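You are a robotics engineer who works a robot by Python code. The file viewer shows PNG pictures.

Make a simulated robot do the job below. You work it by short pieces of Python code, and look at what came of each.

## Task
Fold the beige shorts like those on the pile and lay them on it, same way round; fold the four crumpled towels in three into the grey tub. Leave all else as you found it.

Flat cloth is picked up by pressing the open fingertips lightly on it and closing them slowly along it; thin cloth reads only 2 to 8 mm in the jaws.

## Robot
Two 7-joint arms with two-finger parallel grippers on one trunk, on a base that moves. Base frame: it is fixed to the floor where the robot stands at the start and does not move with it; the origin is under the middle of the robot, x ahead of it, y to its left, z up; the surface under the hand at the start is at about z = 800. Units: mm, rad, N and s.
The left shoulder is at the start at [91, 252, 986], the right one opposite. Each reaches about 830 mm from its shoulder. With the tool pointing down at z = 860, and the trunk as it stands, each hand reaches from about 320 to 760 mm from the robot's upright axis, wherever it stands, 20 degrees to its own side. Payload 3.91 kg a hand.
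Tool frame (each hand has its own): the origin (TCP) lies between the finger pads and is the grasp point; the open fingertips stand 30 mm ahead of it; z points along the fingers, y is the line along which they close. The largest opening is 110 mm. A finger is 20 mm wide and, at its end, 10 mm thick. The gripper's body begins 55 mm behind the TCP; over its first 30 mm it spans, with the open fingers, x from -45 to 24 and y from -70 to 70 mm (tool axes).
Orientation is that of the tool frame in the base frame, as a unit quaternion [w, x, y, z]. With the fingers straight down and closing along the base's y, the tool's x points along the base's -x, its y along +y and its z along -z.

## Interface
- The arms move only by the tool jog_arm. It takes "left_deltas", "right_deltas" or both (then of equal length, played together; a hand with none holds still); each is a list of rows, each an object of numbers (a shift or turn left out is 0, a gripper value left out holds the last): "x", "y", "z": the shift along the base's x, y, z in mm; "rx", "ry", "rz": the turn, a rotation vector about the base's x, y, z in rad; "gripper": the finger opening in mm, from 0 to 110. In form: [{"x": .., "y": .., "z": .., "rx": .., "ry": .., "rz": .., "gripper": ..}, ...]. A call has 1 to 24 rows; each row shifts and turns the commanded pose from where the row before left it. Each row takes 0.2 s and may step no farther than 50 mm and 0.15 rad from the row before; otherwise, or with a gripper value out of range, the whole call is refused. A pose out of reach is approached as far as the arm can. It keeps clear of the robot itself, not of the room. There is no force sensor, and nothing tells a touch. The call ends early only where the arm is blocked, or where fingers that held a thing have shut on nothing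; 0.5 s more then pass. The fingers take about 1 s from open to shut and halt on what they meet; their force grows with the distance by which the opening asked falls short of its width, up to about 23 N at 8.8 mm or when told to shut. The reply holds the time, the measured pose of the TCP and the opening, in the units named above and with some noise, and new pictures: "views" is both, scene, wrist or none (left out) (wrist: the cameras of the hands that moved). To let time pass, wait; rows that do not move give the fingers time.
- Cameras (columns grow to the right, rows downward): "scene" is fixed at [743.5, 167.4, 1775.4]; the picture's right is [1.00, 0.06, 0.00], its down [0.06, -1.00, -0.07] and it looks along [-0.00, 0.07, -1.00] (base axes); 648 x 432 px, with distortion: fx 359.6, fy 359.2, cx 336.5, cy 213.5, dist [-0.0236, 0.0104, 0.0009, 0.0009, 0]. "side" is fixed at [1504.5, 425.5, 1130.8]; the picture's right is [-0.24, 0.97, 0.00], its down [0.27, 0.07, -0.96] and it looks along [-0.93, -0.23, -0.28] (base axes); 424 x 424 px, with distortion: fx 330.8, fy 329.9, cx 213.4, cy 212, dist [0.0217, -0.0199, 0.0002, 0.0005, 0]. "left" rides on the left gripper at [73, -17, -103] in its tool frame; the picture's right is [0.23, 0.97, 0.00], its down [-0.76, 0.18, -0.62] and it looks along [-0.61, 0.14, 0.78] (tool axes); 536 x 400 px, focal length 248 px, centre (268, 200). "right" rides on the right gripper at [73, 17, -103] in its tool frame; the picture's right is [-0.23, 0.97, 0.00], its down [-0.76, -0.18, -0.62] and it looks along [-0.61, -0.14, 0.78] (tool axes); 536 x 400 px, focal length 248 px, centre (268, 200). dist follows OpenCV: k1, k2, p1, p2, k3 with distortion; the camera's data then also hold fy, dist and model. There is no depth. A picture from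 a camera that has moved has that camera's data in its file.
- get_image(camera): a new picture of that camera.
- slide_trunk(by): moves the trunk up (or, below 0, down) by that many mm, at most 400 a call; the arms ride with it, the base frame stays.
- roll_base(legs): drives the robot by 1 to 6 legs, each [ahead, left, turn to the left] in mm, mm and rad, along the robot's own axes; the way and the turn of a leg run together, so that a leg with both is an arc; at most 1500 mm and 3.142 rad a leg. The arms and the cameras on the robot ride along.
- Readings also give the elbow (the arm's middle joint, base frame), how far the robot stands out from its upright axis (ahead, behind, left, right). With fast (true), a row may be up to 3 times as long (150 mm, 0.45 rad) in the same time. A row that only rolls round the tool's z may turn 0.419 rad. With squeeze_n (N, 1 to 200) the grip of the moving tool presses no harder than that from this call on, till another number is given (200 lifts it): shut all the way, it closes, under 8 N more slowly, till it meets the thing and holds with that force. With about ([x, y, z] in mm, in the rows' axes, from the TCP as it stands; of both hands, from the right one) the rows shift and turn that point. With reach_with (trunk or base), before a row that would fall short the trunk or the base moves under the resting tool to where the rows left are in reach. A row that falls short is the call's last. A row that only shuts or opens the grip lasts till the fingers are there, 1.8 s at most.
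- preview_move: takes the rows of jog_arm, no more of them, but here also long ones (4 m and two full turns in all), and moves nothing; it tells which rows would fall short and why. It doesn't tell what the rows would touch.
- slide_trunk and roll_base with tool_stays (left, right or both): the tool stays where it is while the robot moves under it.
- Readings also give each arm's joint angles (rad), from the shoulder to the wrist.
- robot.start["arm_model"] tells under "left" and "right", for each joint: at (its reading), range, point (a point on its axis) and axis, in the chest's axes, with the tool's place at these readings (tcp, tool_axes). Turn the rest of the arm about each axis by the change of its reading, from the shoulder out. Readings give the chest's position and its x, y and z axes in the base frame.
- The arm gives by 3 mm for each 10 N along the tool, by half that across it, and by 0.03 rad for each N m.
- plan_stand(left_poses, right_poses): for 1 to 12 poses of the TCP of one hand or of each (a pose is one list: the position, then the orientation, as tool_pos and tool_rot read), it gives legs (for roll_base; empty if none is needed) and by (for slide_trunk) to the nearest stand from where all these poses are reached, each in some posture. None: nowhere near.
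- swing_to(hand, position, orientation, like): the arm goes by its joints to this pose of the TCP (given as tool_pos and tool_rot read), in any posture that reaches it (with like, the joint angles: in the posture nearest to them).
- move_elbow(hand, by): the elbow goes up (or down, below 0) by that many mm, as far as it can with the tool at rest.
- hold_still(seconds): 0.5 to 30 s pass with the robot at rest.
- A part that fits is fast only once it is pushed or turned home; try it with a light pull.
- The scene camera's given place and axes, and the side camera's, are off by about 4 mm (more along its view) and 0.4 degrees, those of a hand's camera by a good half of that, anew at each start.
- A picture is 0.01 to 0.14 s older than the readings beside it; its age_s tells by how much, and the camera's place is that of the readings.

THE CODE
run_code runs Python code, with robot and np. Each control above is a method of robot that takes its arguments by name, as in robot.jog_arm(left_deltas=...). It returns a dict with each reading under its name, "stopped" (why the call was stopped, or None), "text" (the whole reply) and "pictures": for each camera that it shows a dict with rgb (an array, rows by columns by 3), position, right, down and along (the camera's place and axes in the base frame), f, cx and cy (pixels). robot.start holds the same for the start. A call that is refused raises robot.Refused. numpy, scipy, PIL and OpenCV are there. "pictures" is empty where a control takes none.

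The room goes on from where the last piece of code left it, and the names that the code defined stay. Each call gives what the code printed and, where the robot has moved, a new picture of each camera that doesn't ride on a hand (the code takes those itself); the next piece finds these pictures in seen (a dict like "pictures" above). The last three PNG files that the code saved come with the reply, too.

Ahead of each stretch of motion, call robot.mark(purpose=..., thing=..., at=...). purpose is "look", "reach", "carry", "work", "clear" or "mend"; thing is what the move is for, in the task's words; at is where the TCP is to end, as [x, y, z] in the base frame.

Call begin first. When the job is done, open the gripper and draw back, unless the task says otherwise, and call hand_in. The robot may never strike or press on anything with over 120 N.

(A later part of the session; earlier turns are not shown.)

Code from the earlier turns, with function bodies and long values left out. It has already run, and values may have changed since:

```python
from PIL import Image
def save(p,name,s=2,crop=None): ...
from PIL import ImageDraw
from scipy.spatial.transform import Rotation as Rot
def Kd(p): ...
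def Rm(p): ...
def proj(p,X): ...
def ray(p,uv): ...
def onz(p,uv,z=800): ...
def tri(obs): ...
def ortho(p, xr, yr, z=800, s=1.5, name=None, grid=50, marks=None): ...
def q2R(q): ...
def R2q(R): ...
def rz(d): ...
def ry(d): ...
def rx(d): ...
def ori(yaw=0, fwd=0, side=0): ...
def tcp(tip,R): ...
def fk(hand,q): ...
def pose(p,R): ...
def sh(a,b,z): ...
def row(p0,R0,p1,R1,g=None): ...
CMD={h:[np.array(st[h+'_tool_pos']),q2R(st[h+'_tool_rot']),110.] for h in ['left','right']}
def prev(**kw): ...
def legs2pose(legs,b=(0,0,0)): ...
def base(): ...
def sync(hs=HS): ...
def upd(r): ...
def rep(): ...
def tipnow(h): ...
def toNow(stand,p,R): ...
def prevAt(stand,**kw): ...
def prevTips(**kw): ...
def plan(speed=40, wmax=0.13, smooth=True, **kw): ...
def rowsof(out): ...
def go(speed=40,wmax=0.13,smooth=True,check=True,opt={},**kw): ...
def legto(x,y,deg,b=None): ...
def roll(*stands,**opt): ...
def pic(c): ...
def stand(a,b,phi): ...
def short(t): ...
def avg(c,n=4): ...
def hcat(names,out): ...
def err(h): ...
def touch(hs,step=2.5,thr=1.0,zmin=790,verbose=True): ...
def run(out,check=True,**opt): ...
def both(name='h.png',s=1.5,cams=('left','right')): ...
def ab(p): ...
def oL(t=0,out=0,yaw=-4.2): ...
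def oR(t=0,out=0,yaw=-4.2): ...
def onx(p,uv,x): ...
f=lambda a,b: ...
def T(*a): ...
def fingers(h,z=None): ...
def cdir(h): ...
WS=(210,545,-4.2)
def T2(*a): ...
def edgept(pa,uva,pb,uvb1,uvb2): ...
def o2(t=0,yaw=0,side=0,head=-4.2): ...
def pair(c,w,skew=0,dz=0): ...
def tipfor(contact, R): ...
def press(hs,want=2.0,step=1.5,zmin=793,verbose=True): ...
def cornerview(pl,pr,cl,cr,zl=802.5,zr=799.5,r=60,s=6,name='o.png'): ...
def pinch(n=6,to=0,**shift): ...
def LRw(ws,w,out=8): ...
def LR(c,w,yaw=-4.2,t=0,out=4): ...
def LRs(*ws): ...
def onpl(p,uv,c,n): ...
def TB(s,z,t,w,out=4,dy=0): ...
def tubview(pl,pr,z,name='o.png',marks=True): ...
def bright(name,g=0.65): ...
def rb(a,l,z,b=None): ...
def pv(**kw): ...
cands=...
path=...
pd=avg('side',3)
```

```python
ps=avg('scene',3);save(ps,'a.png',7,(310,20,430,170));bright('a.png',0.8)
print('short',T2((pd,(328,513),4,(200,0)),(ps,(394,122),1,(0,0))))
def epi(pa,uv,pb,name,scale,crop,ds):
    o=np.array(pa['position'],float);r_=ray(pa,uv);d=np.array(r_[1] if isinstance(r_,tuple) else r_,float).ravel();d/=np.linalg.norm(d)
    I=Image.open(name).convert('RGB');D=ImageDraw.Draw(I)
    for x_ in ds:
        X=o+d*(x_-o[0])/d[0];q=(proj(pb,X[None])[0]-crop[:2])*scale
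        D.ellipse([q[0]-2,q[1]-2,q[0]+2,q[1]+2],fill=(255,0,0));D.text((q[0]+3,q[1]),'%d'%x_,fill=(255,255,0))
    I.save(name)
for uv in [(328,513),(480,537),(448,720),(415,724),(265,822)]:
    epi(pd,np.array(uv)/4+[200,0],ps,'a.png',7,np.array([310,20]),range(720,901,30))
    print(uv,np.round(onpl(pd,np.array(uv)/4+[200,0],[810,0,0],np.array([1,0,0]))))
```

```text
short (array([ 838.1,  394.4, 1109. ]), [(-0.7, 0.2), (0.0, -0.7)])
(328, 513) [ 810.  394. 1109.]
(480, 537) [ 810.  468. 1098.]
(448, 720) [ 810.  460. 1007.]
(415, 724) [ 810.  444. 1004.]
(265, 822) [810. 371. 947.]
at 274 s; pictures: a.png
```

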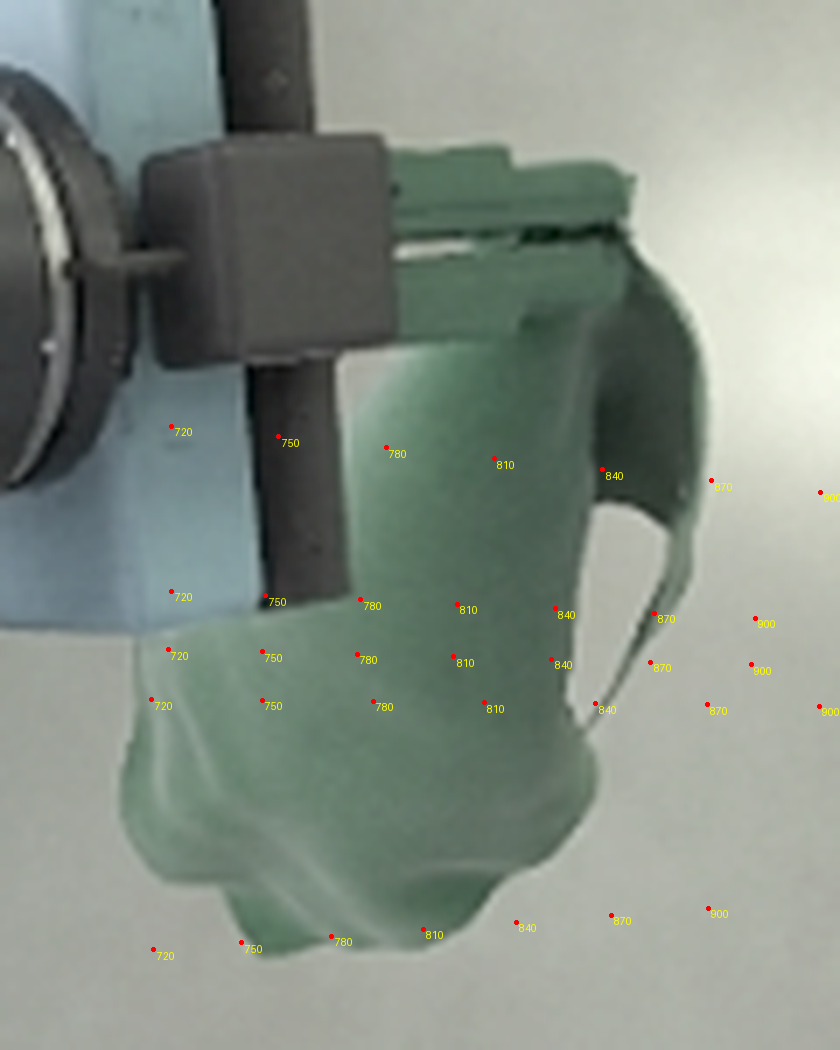

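```python
def oH(az,pitch,cam_up=True):
    # fingers point to azimuth az, pitched down by pitch, closing horizontally
    R=ori(az,90-pitch)
    return R*Rot.from_rotvec([0,0,np.pi]) if cam_up else R
def rollz(R,deg): return R*Rot.from_rotvec([0,0,np.radians(deg)])
Rb=ori(10,40,26)
tp=rb(590,-50,1265)
Lw=rb(480,200,1080)
for az_,pt in [(-60,20),(-45,20),(-75,30)]:
    print(az_,pt,pv(wmax=0.14,right=[((tp+tipnow('right'))/2,rollz(ori(10,47,26),65)),(tp,rollz(Rb,130))],left=[((Lw+tipnow('left'))/2,oH(-80,45)),(Lw,oH(az_,pt))]))
print(np.round(oH(-94.2,55).as_matrix()-oL(0,35).as_matrix(),2))
```

```text
-60 20 (17, 'every row is in reach')
-45 20 (17, 'every row is in reach')
-75 30 (17, 'every row is in reach')
[[ 0.  0.  0.]
 [ 0. -0.  0.]
 [-0.  0.  0.]]
at 274 s; pictures: scene, side
```

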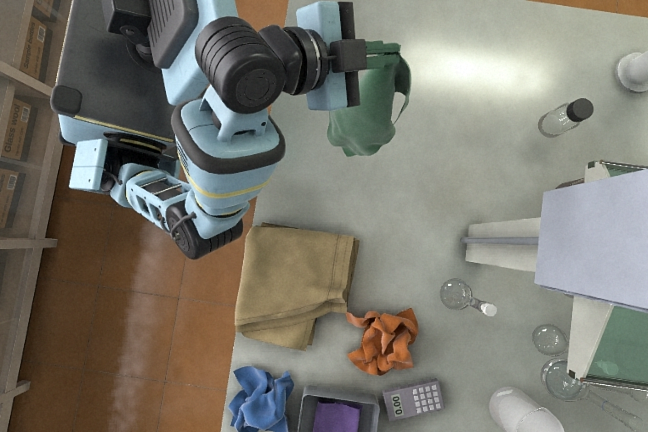

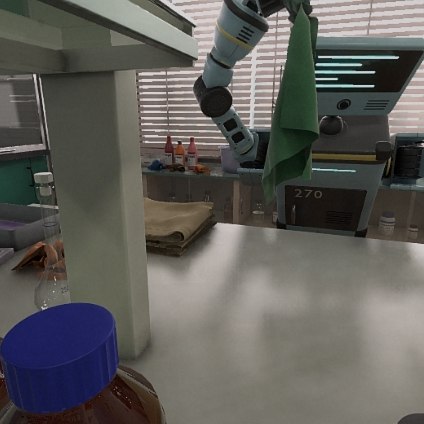

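```python
tp=rb(600,-20,1265)
Lw=np.array([690,625,1112.])
robot.mark(purpose='reach',thing='green towel',at=[760,470,1062])
kw=dict(wmax=0.14,right=[((tp+tipnow('right'))/2,rollz(ori(10,47,26),65)),(tp,rollz(Rb,130))],left=[((Lw+tipnow('left'))/2,oH(-78,38)),(Lw,oH(-62,20),44)])
print(pv(**kw));go(**kw)
upd(robot.hold_still(seconds=0.7))
rep();pl=pic('left');save(pl,'h.png',2)
pd=avg('side',2);save(pd,'side.png',4,(200,0,424,290))
ps=avg('scene',2);save(ps,'a.png',7,(300,0,430,150));bright('a.png',0.8)
```

```text
(17, 'every row is in reach')
left tip [ 690.7  625.3 1111.5] err [ 0.8  0.3 -0.5] [ 0.     0.003 -0.004] gap 44.8 q [ 2.37  1.11 -1.03  2.2  -1.33  0.86  0.26] elb [499.0, 1056.0, 1029.9]
right tip [ 802.8  471.8 1265.4] err [-0.  -0.4  0.4] [-0.004  0.001  0.003] gap 2.4 q [ 2.76  0.17 -0.93  0.97 -1.65  1.67 -0.01] elb [548.2, 227.9, 1177.9]
base [205.8, 534.9, -0.071] chest [280.2, 531.0, 999.4] t 278.7 stopped None
at 280 s; pictures: scene, side, h.png, side.png, a.png
```

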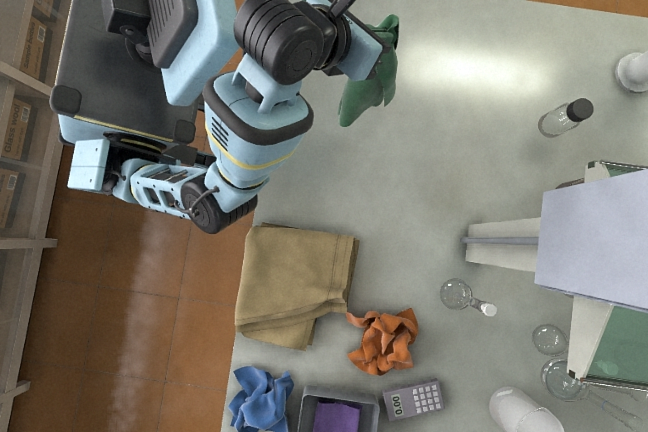

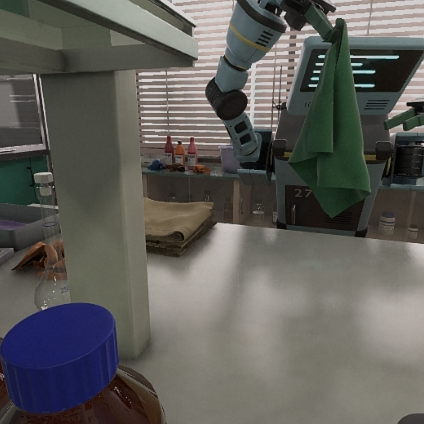

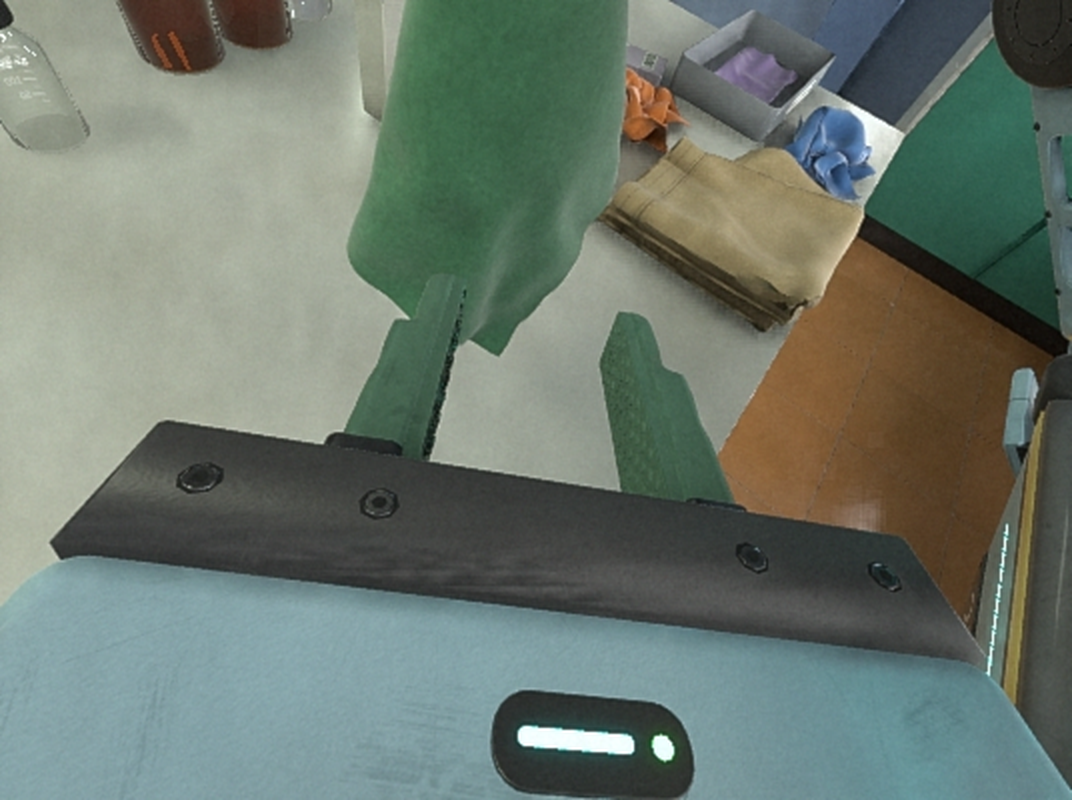

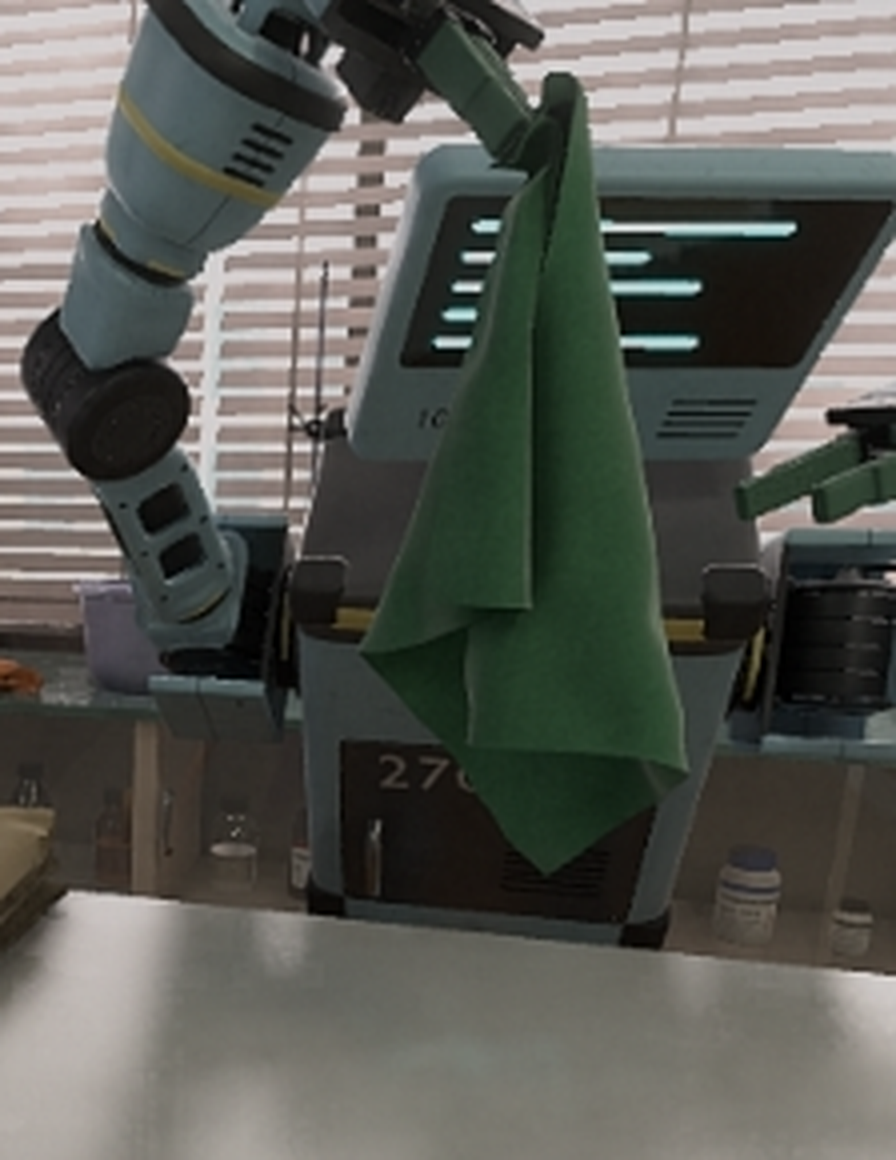

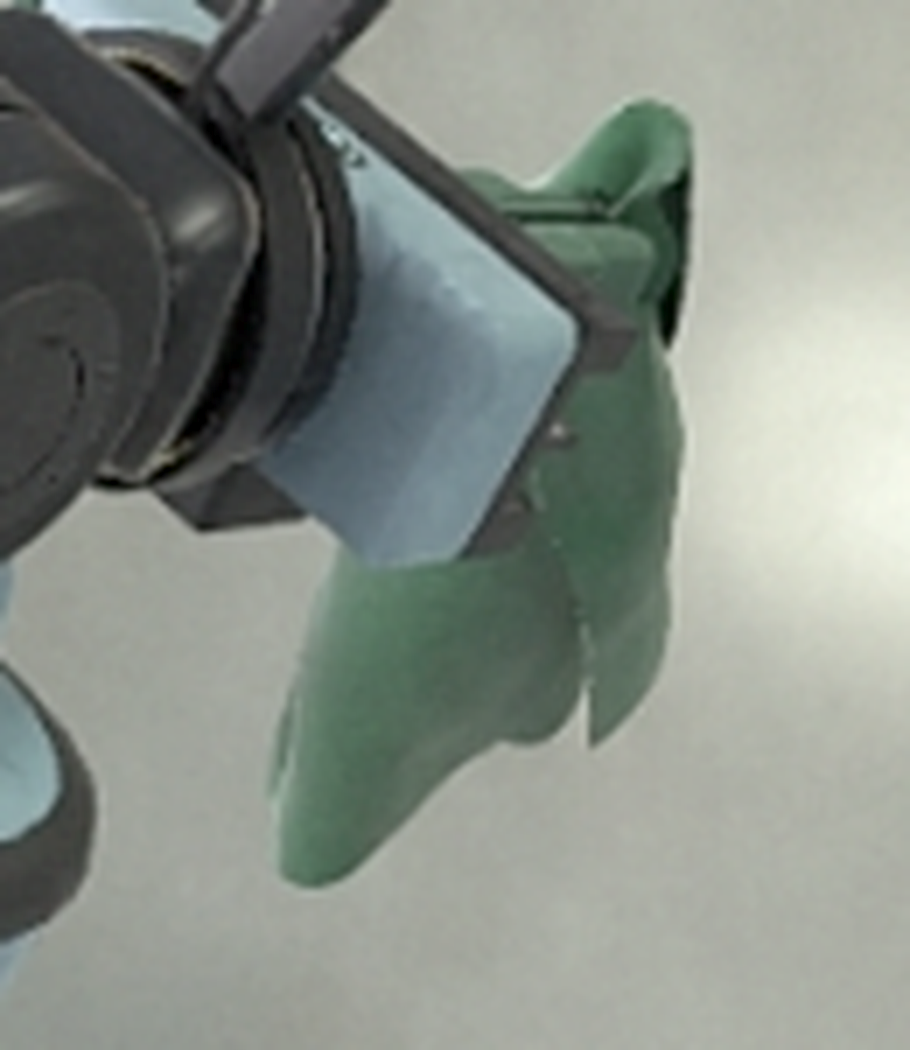

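```python
rep()
pd=avg('side',3);ps=avg('scene',3);pl=avg('left',2);pr=avg('right',2)
print('long',T2((pd,(470,745),4,(200,0)),(ps,(592,746),7,(300,0))))
print('lobeR',T2((pd,(360,652),4,(200,0)),(ps,(310,885),7,(300,0))))
print('bottom',T2((pd,(548,875),4,(200,0)),(pl,(499,355),2,(0,0))))
print('lobeL',T2((pd,(689,772),4,(200,0)),(pl,(349,250),2,(0,0))))
for x_ in (780,810,840): print(np.round(onpl(pd,np.array((530,608))/4+[200,0],[x_,0,0],np.array([1,0,0]))))
save(pd,'side.png',7,(280,10,390,230));bright('side.png',0.7)
save(ps,'a.png',7,(300,0,430,150));bright('a.png',0.8)
epi(pd,np.array((530,608))/4+[200,0],ps,'a.png',7,np.array([300,0]),range(760,881,20))
save(pr,'h.png',2)
```

```text
left tip [ 690.7  625.3 1111.5] err [ 0.8  0.3 -0.5] [ 0.     0.003 -0.004] gap 44.8 q [ 2.37  1.11 -1.03  2.2  -1.33  0.86  0.26] elb [499.0, 1056.0, 1029.9]
right tip [ 802.8  471.8 1265.4] err [-0.  -0.4  0.4] [-0.004  0.001  0.003] gap 2.4 q [ 2.76  0.17 -0.93  0.97 -1.65  1.67 -0.01] elb [548.2, 227.9, 1177.9]
base [205.8, 534.9, -0.071] chest [280.2, 531.0, 999.4] t 278.7 stopped None
long (array([831.3, 467.6, 997.5]), [(-1.5, 0.5), (0.1, -1.4)])
lobeR (array([ 744.6,  408.6, 1029.8]), [(-2.2, 0.6), (0.0, -2.4)])
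bottom (array([749.3, 516.7, 915. ]), [(-3.1, -2.1), (-3.9, 3.4)])
lobeL (array([840. , 564.1, 994.4]), [(-2.6, -1.3), (-3.4, 2.5)])
[ 780.  497. 1061.]
[ 810.  494. 1064.]
[ 840.  491. 1067.]
at 281 s; pictures: side.png, a.png, h.png
```

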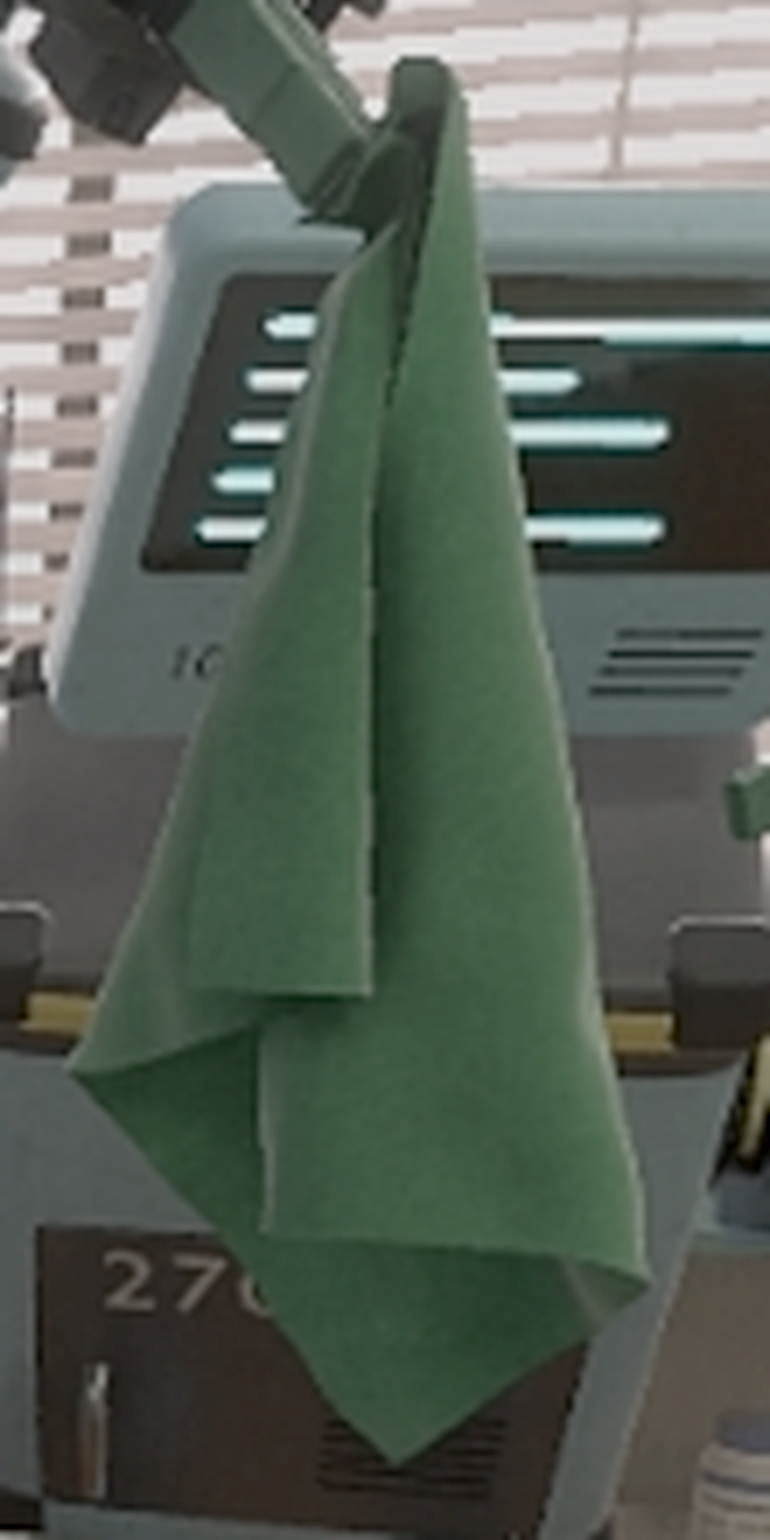

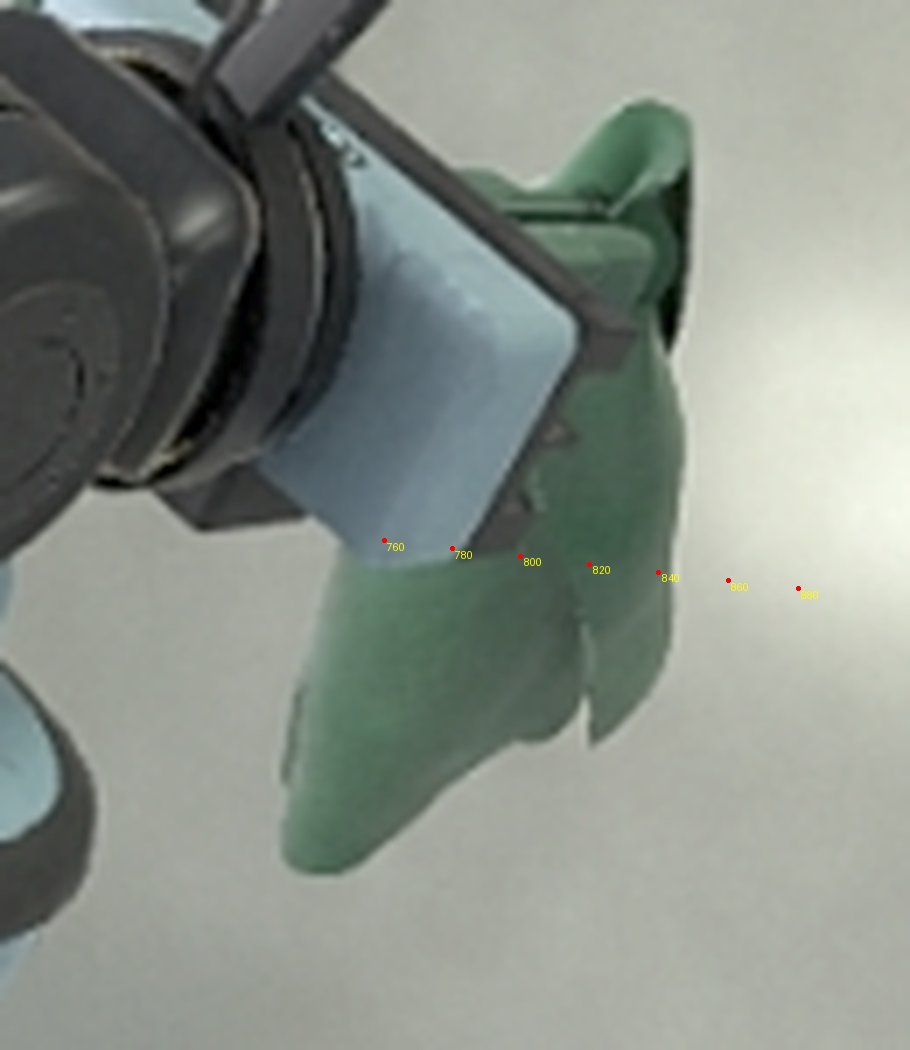

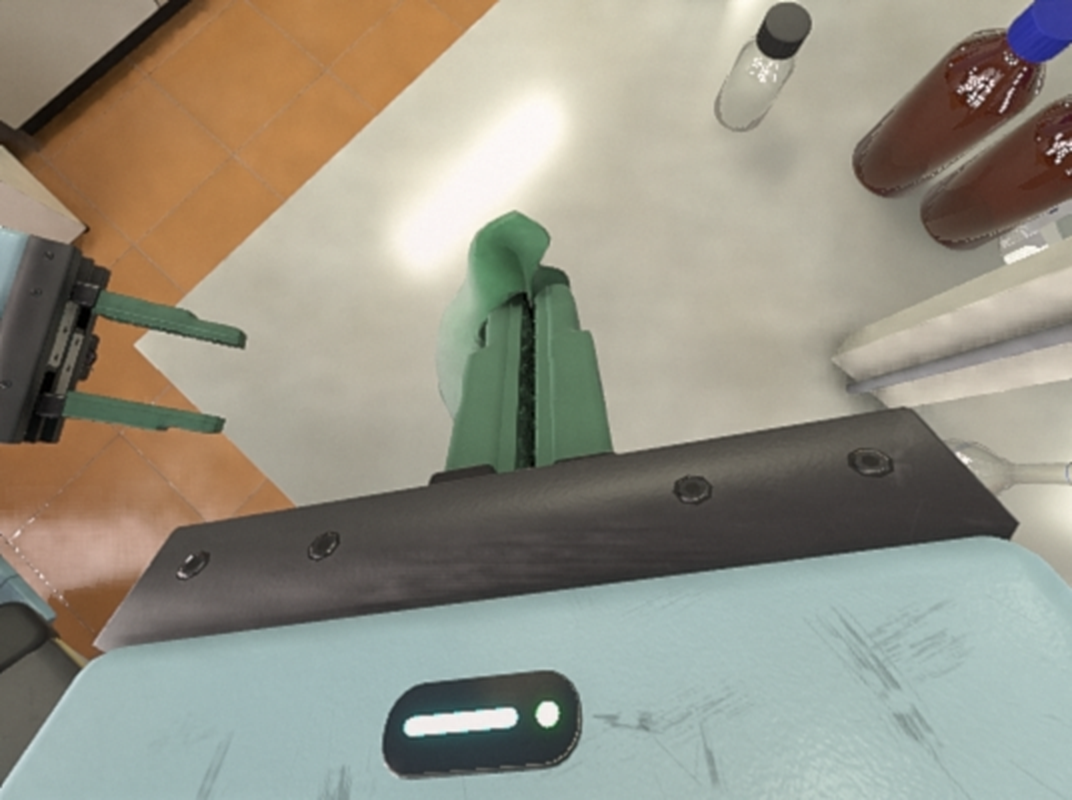

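```python
print('short',T2((pd,(188,985),7,(280,10)),(ps,(592,746),7,(300,0))))
def align(R,dnew):
    d=R.apply([0,0,1]);dnew=np.array(dnew,float);dnew/=np.linalg.norm(dnew);ax=np.cross(d,dnew);s_=np.linalg.norm(ax)
    return Rot.from_rotvec(ax/s_*np.arctan2(s_,d@dnew))*R if s_>1e-9 else R
Rv=align(CMD['right'][1],[0,0,-1])
print('yaw now',np.degrees(np.arctan2(*(-Rv.apply([1,0,0]))[1::-1])))
def upr(yaw,tilt,taz=35):
    d=[np.sin(np.radians(tilt))*np.cos(np.radians(taz)),np.sin(np.radians(tilt))*np.sin(np.radians(taz)),-np.cos(np.radians(tilt))]
    return align(rz(yaw)*Rv,d)
for a_,z_,tl in [(600,1185,10),(570,1185,8),(570,1200,12),(540,1200,8)]:
    tp=rb(a_,-50,z_)
    print(a_,z_,tl,pv(wmax=0.14,right=[(tp*0.75+0.25*tipnow('right'),upr(-25,tl+6)),(tp,upr(-115,tl))]))
```

```text
short (array([ 823.7,  442. , 1065.5]), [(-1.7, 0.6), (0.1, -1.7)])
yaw now -129.60646358676303
600 1185 10 (17, 'right hand would fall short: row 5, 11, 13, 16, 17 (row 5: joint 1 at its end (1 is at the shoulder); short by 8.0 mm and 0.105 rad; the last pose is in reach with the trunk moved by 150.0 mm; with reach_with the robot looks for a place from which the rows are in reach)')
570 1185 8 (17, 'right hand would fall short: row 6, 13 (row 6: joint 1, 6 at its end (1 is at the shoulder); short by 1.0 mm and 0.07 rad; the last pose is in reach with the trunk moved by 100.0 mm; with reach_with the robot looks for a place from which the rows are in reach)')
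570 1200 12 (16, 'right hand would fall short: row 15 (row 15: joint 1, 6 at its end (1 is at the shoulder); short by 1.0 mm and 0.14 rad; the last pose is in reach with the trunk moved by 100.0 mm; with reach_with the robot looks for a place from which the rows are in reach)')
540 1200 8 (17, 'right hand would fall short: row 6, 10, 12, 14, 16 (row 6: joint 1, 6 at its end (1 is at the shoulder); short by 2.0 mm and 0.07 rad; the last pose is in reach with the trunk moved by 100.0 mm; with reach_with the robot looks for a place from which the rows are in reach)')
at 281 s; pictures: scene, side
```

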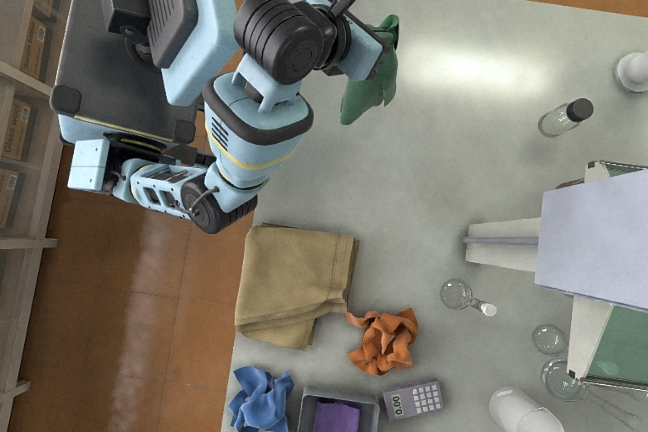

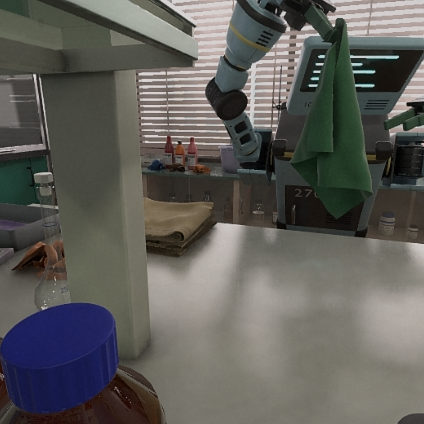

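```python
for a_,z_,tl,taz in [(580,1180,16,35),(580,1180,20,35),(560,1180,16,50),(590,1185,20,50)]:
    tp=rb(a_,-50,z_)
    Lw=tp+[-35,0,-200]+170*np.array([np.cos(np.radians(128))*0.94,np.sin(np.radians(128))*0.94,0.34])
    print(a_,z_,tl,np.round(tp),np.round(Lw),pv(wmax=0.14,right=[(tp*0.7+0.3*tipnow('right'),upr(-25,tl+10,taz)),(tp,upr(-115,tl,taz))],left=[(tipnow('left')*0.6+Lw*0.4,oH(-58,20)),(Lw,oH(-52,20))]))
```

```text
580 1180 16 [ 781.  444. 1180.] [ 647.  570. 1038.] (16, 'left hand would fall short: row 15, 16 (row 15: joint 4 at its end (1 is at the shoulder); short by 7.0 mm and 0.017 rad; the last pose is in reach with the trunk moved by -50.0 mm; with reach_with the robot looks for a place from which the rows are in reach)')
580 1180 20 [ 781.  444. 1180.] [ 647.  570. 1038.] (15, 'left hand would fall short: row 14, 15 (row 14: joint 4 at its end (1 is at the shoulder); short by 6.0 mm and 0.017 rad; the last pose is in reach with the trunk moved by -50.0 mm; with reach_with the robot looks for a place from which the rows are in reach)')
560 1180 16 [ 761.  445. 1180.] [ 627.  571. 1038.] (16, 'left hand would fall short: row 12, 13, 14, 15, 16 (row 12: joint 4 at its end (1 is at the shoulder); short by 6.0 mm and 0.0 rad; the last pose is in reach with the trunk moved by 250.0 mm; with reach_with the robot looks for a place from which the rows are in reach)')
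590 1185 20 [ 791.  443. 1185.] [ 657.  569. 1043.] (16, 'every row is in reach')
at 281 s; pictures: scene, side
```

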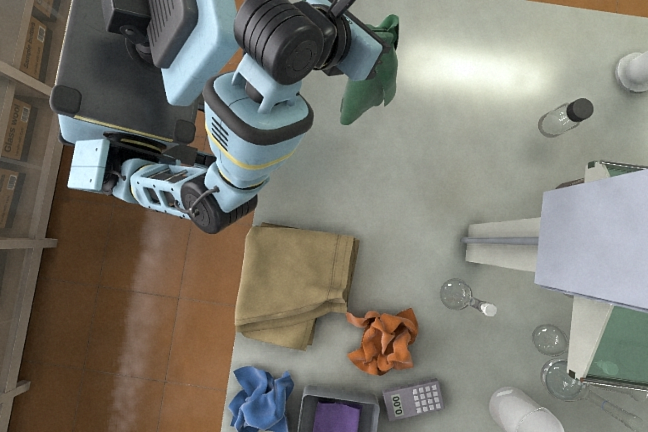

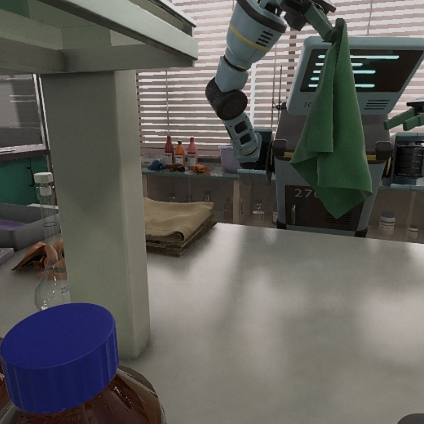

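```python
tp=rb(595,-55,1182);tl,taz=17,42
Lw=np.array([675,578,1042.])
robot.mark(purpose='reach',thing='green towel',at=[745,460,1000])
kw=dict(wmax=0.13,right=[(tp*0.7+0.3*tipnow('right'),upr(-25,tl+10,taz)),(tp,upr(-115,tl,taz))],left=[(tipnow('left')*0.6+Lw*0.4,oH(-59,20)),(Lw,oH(-56,20))])
print(pv(**kw));go(**kw)
upd(robot.hold_still(seconds=0.7))
rep();pl=pic('left');save(pl,'h.png',2);bright('h.png',0.8)
pd=avg('side',2);save(pd,'side.png',6,(260,50,390,270));bright('side.png',0.7)
ps=avg('scene',2);save(ps,'a.png',7,(300,20,430,170));bright('a.png',0.8)
```

```text
(17, 'every row is in reach')
left tip [ 675.4  577.5 1041.5] err [ 0.5 -0.5 -0.6] [-0.002  0.001 -0.003] gap 44.8 q [ 2.33  1.04 -1.17  2.43 -1.87  0.83  0.76] elb [522.0, 1041.0, 1022.1]
right tip [ 795.7  437.4 1182.7] err [ 0.3 -0.5  0.7] [-0.001  0.     0.002] gap 2.4 q [ 2.81  0.01 -1.13  0.56 -1.53  2.01  1.78] elb [546.2, 284.0, 1187.0]
base [205.8, 534.9, -0.071] chest [280.2, 531.0, 999.4] t 285.1 stopped None
at 287 s; pictures: scene, side, h.png, side.png, a.png
```

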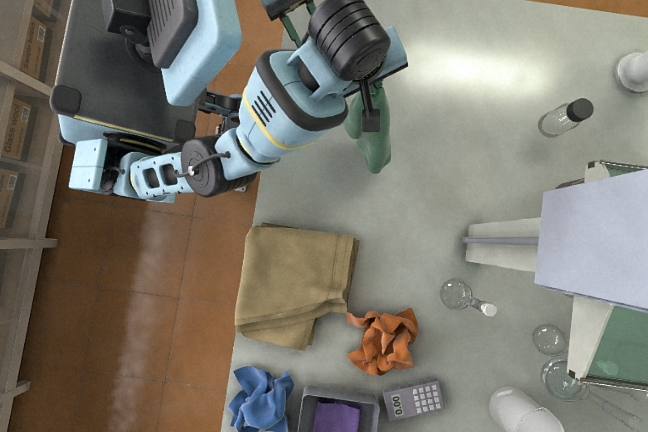

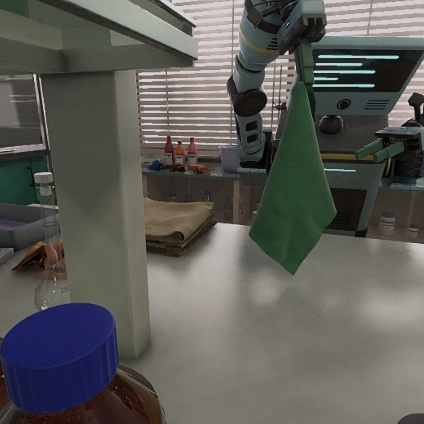

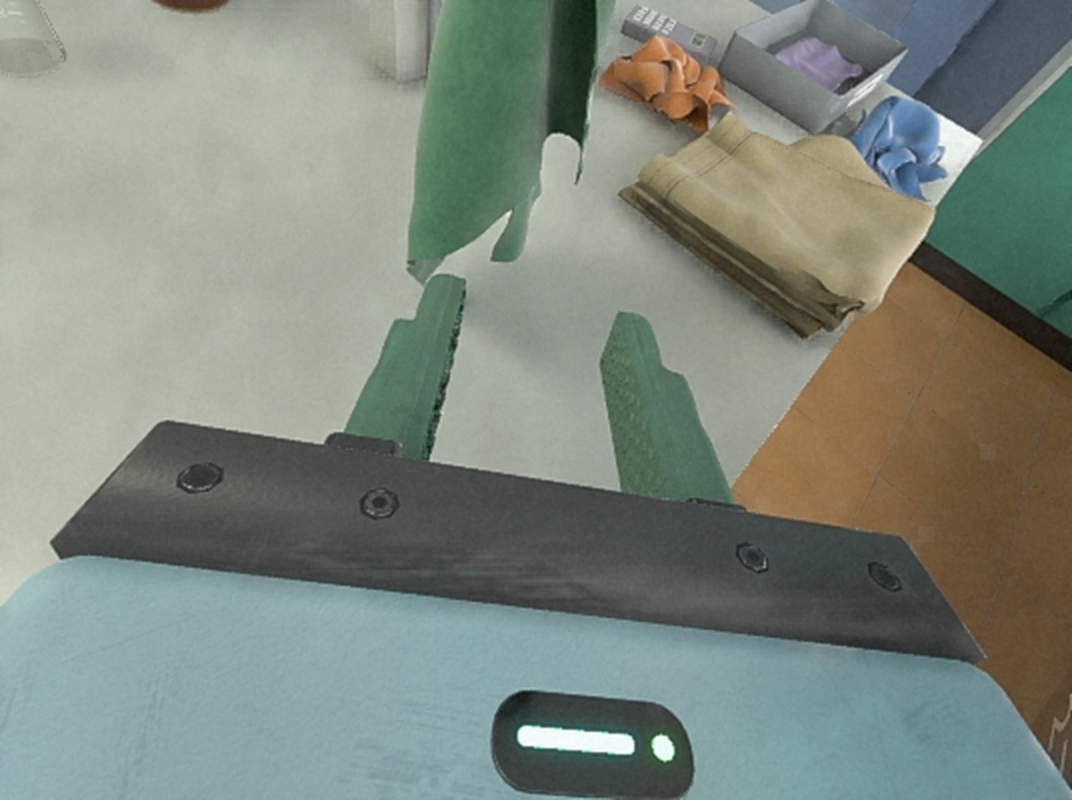

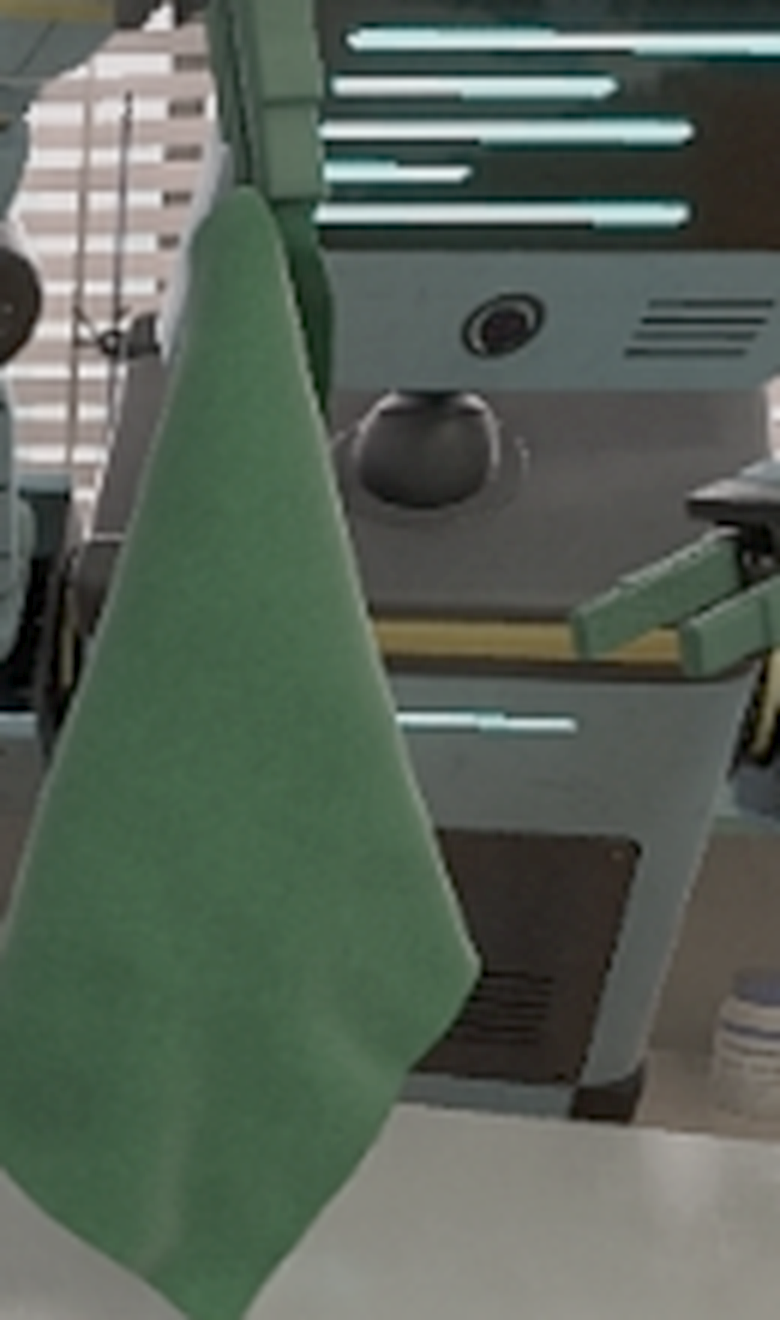

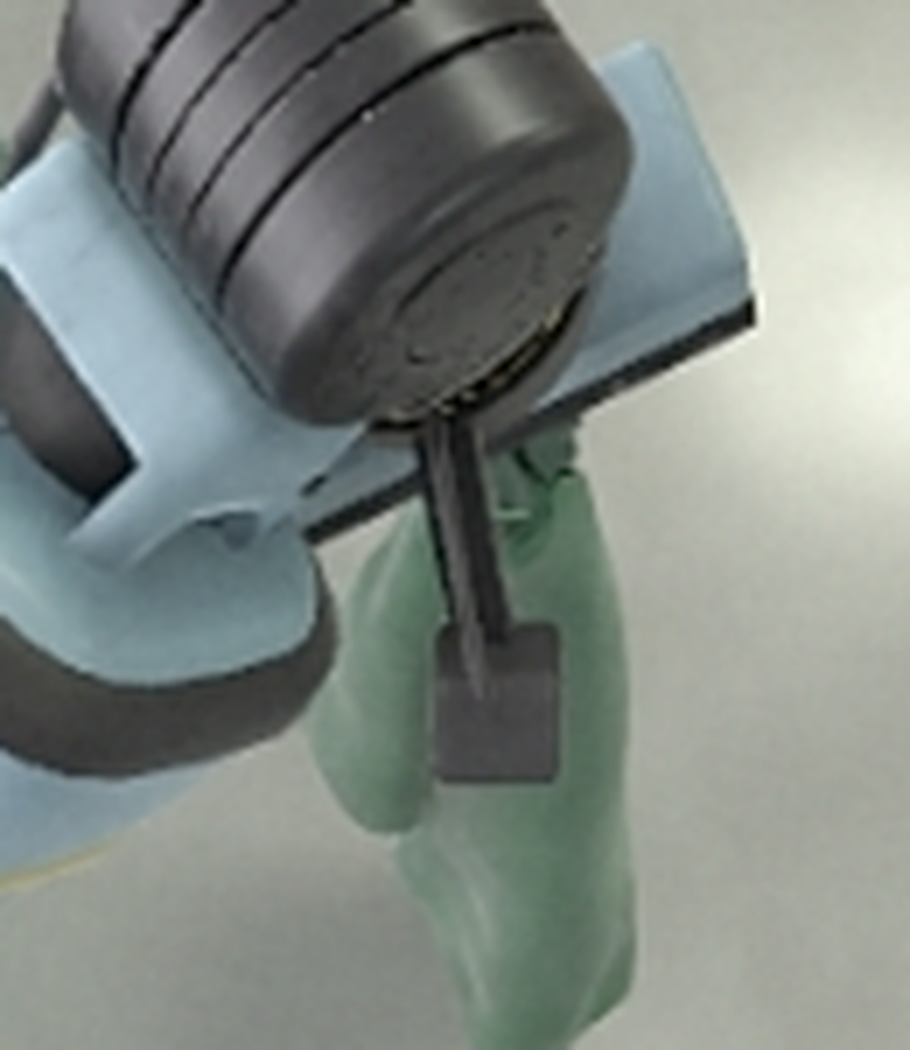

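```python
pl0=avg('left',2);save(pl0,'a.png',6,(240,0,330,120));bright('a.png',0.7)
for z_ in (970,982,995): print(np.round(onz(pl0,np.array([[577/2,183/2]]),z_)), np.round(onz(pl0,np.array([[565/2,133/2]]),z_)))
print(pl0['position'])
```

```text
[[753. 411. 970.]] [[790. 375. 970.]]
[[745. 428. 982.]] [[780. 394. 982.]]
[[737. 446. 995.]] [[769. 414. 995.]]
[ 634.   669.1 1155.7]
at 288 s; pictures: a.png
```

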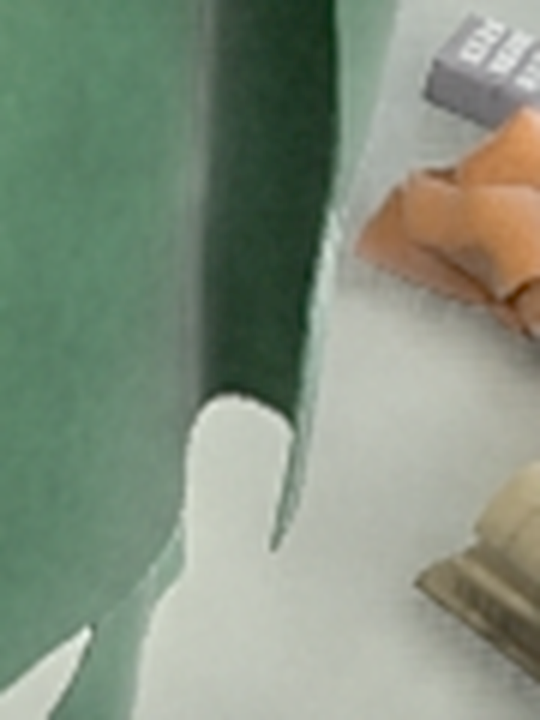

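```python
K=np.array([745,428,982.]);Rg=oH(-63,14);dd=Rg.apply([0,0,1]);cy=np.array([np.cos(np.radians(27)),np.sin(np.radians(27)),0])
go(speed=24,left=[(K+[0,0,12]-55*dd-6*cy,Rg,32)])
pl1=avg('left',2);save(pl1,'h.png',2);bright('h.png',0.8)
save(pl1,'a.png',6,(220,40,330,180));bright('a.png',0.7);rep()
```

```text
left tip [ 715.3  472.5 1006.7] err [-0.1 -0.4 -0.6] [-0.001  0.004  0.002] gap 31.6 q [ 2.14  0.72 -1.25  2.24 -2.24  0.7   0.81] elb [596.0, 960.0, 979.9]
right tip [ 795.7  437.4 1182.7] err [ 0.3 -0.5  0.7] [-0.001  0.     0.002] gap 2.4 q [ 2.81  0.01 -1.13  0.57 -1.53  2.01  1.78] elb [547.0, 283.9, 1187.1]
base [205.8, 534.9, -0.071] chest [280.0, 531.3, 999.7] t 289.9 stopped None
at 290 s; pictures: scene, side, h.png, a.png
```

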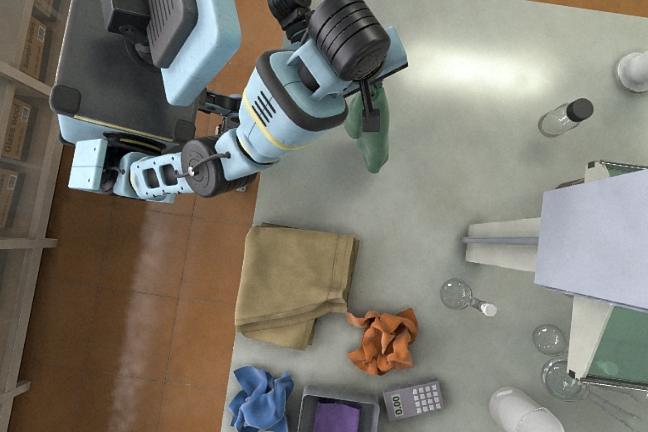

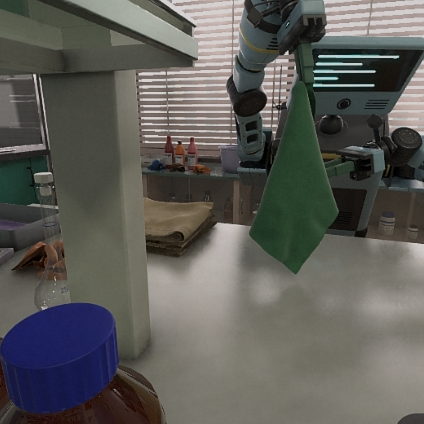

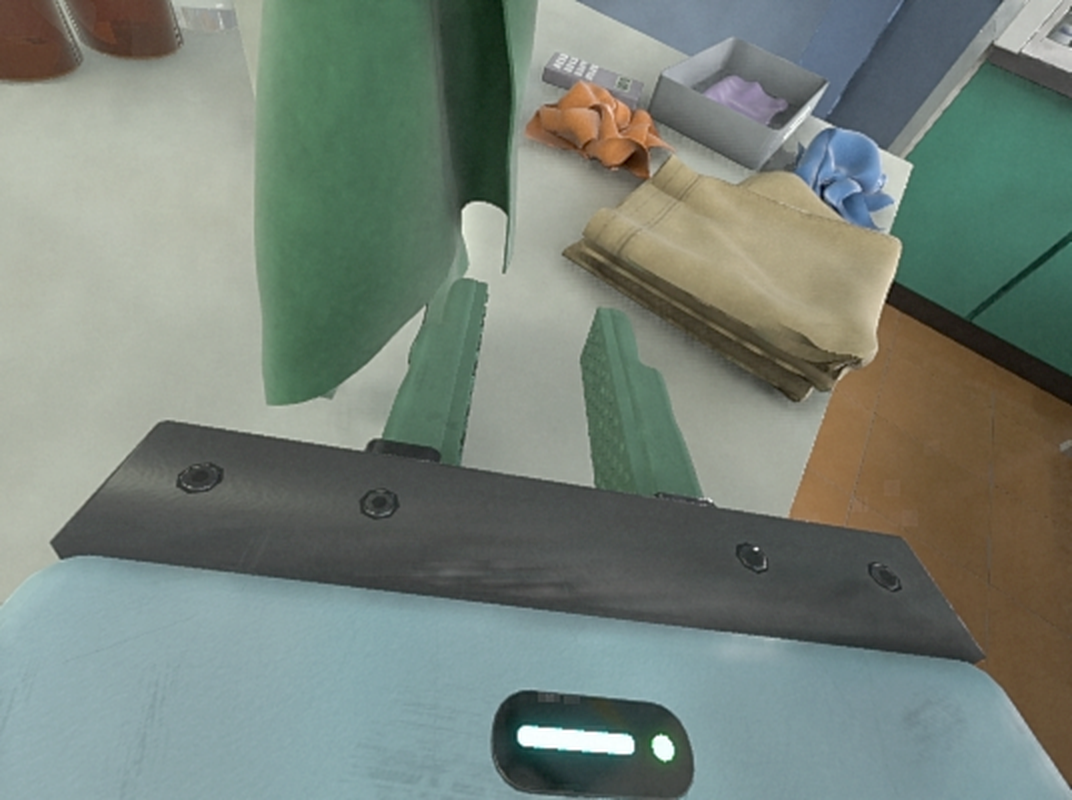

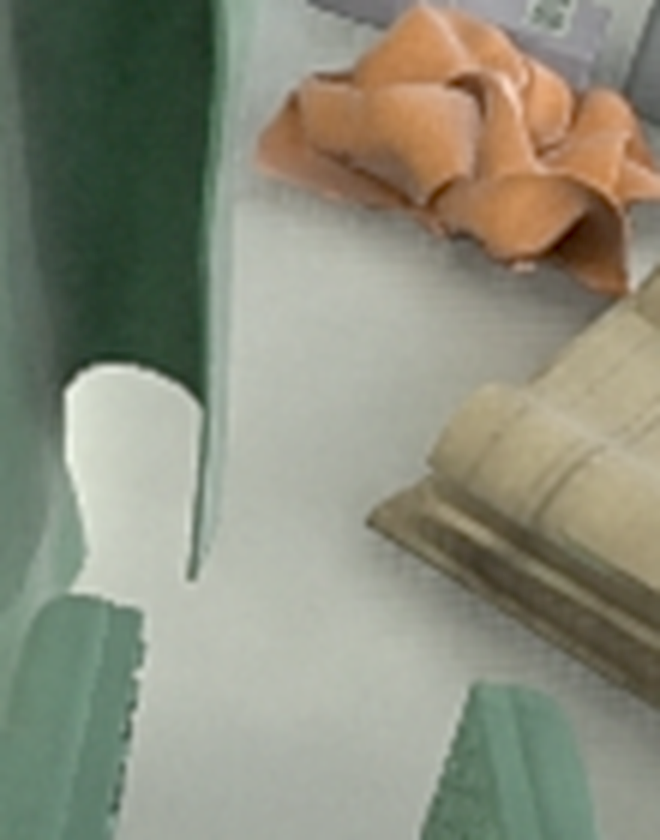

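```python
K1,e=T2((pl0,(273,550),6,(240,0)),(pl1,(192,580),6,(220,40)));print(K1,e)
print(T2((pl0,(238,396),6,(240,0)),(pl1,(120,364),6,(220,40))))
for z_ in (975,982,990):
    X=onz(pl1,np.array([[220+192/6,40+580/6]]),z_)[0];print(np.round(X),np.round(CMD['left'][1].inv().apply(X-tipnow('left')),1))
print(np.round(CMD['left'][1].inv().apply(K1-tipnow('left')),1))
```

```text
[746.1 433.3 983.4] [(-0.1, -0.0), (0.1, 0.0)]
(array([775. , 409.7, 990.6]), [(-0.1, -0.1), (0.1, 0.1)])
[751. 424. 975.] [-16.9  -9.1  65.8]
[747. 432. 982.] [-12.2  -9.4  55.5]
[743. 441. 990.] [-6.9 -9.9 43.8]
[-11.3  -9.4  53.5]
at 290 s; pictures: none, as the robot has not moved
```

```python
Rg=CMD['left'][1]
robot.mark(purpose='reach',thing='green towel',at=list(tipnow('left')+Rg.apply([4,-10,46])))
go(speed=16,left=[(tipnow('left')+Rg.apply([4,-1,76]),)])
pa=pic('left')
pinch(n=4,to=0,left=Rg.apply([0,-9,0]))
rep();pb=pic('left');save(np.concatenate([pa['rgb'],pb['rgb']],1),'h.png',1.5);bright('h.png',0.8)
```

```text
left tip [758.5 410.5 992.2] err [ 0.2 -0.3 -0.7] [-0.001 -0.002  0.002] gap 2.0 q [ 2.13  0.52 -1.3   2.   -2.31  0.66  0.77] elb [626.9, 898.0, 971.1]
right tip [ 795.7  437.4 1182.7] err [ 0.3 -0.5  0.7] [-0.001  0.     0.002] gap 2.4 q [ 2.81  0.   -1.13  0.56 -1.53  2.01  1.77] elb [546.0, 284.9, 1187.1]
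base [205.8, 534.9, -0.071] chest [280.6, 531.1, 998.3] t 292.6 stopped None
at 293 s; pictures: scene, side, h.png
```

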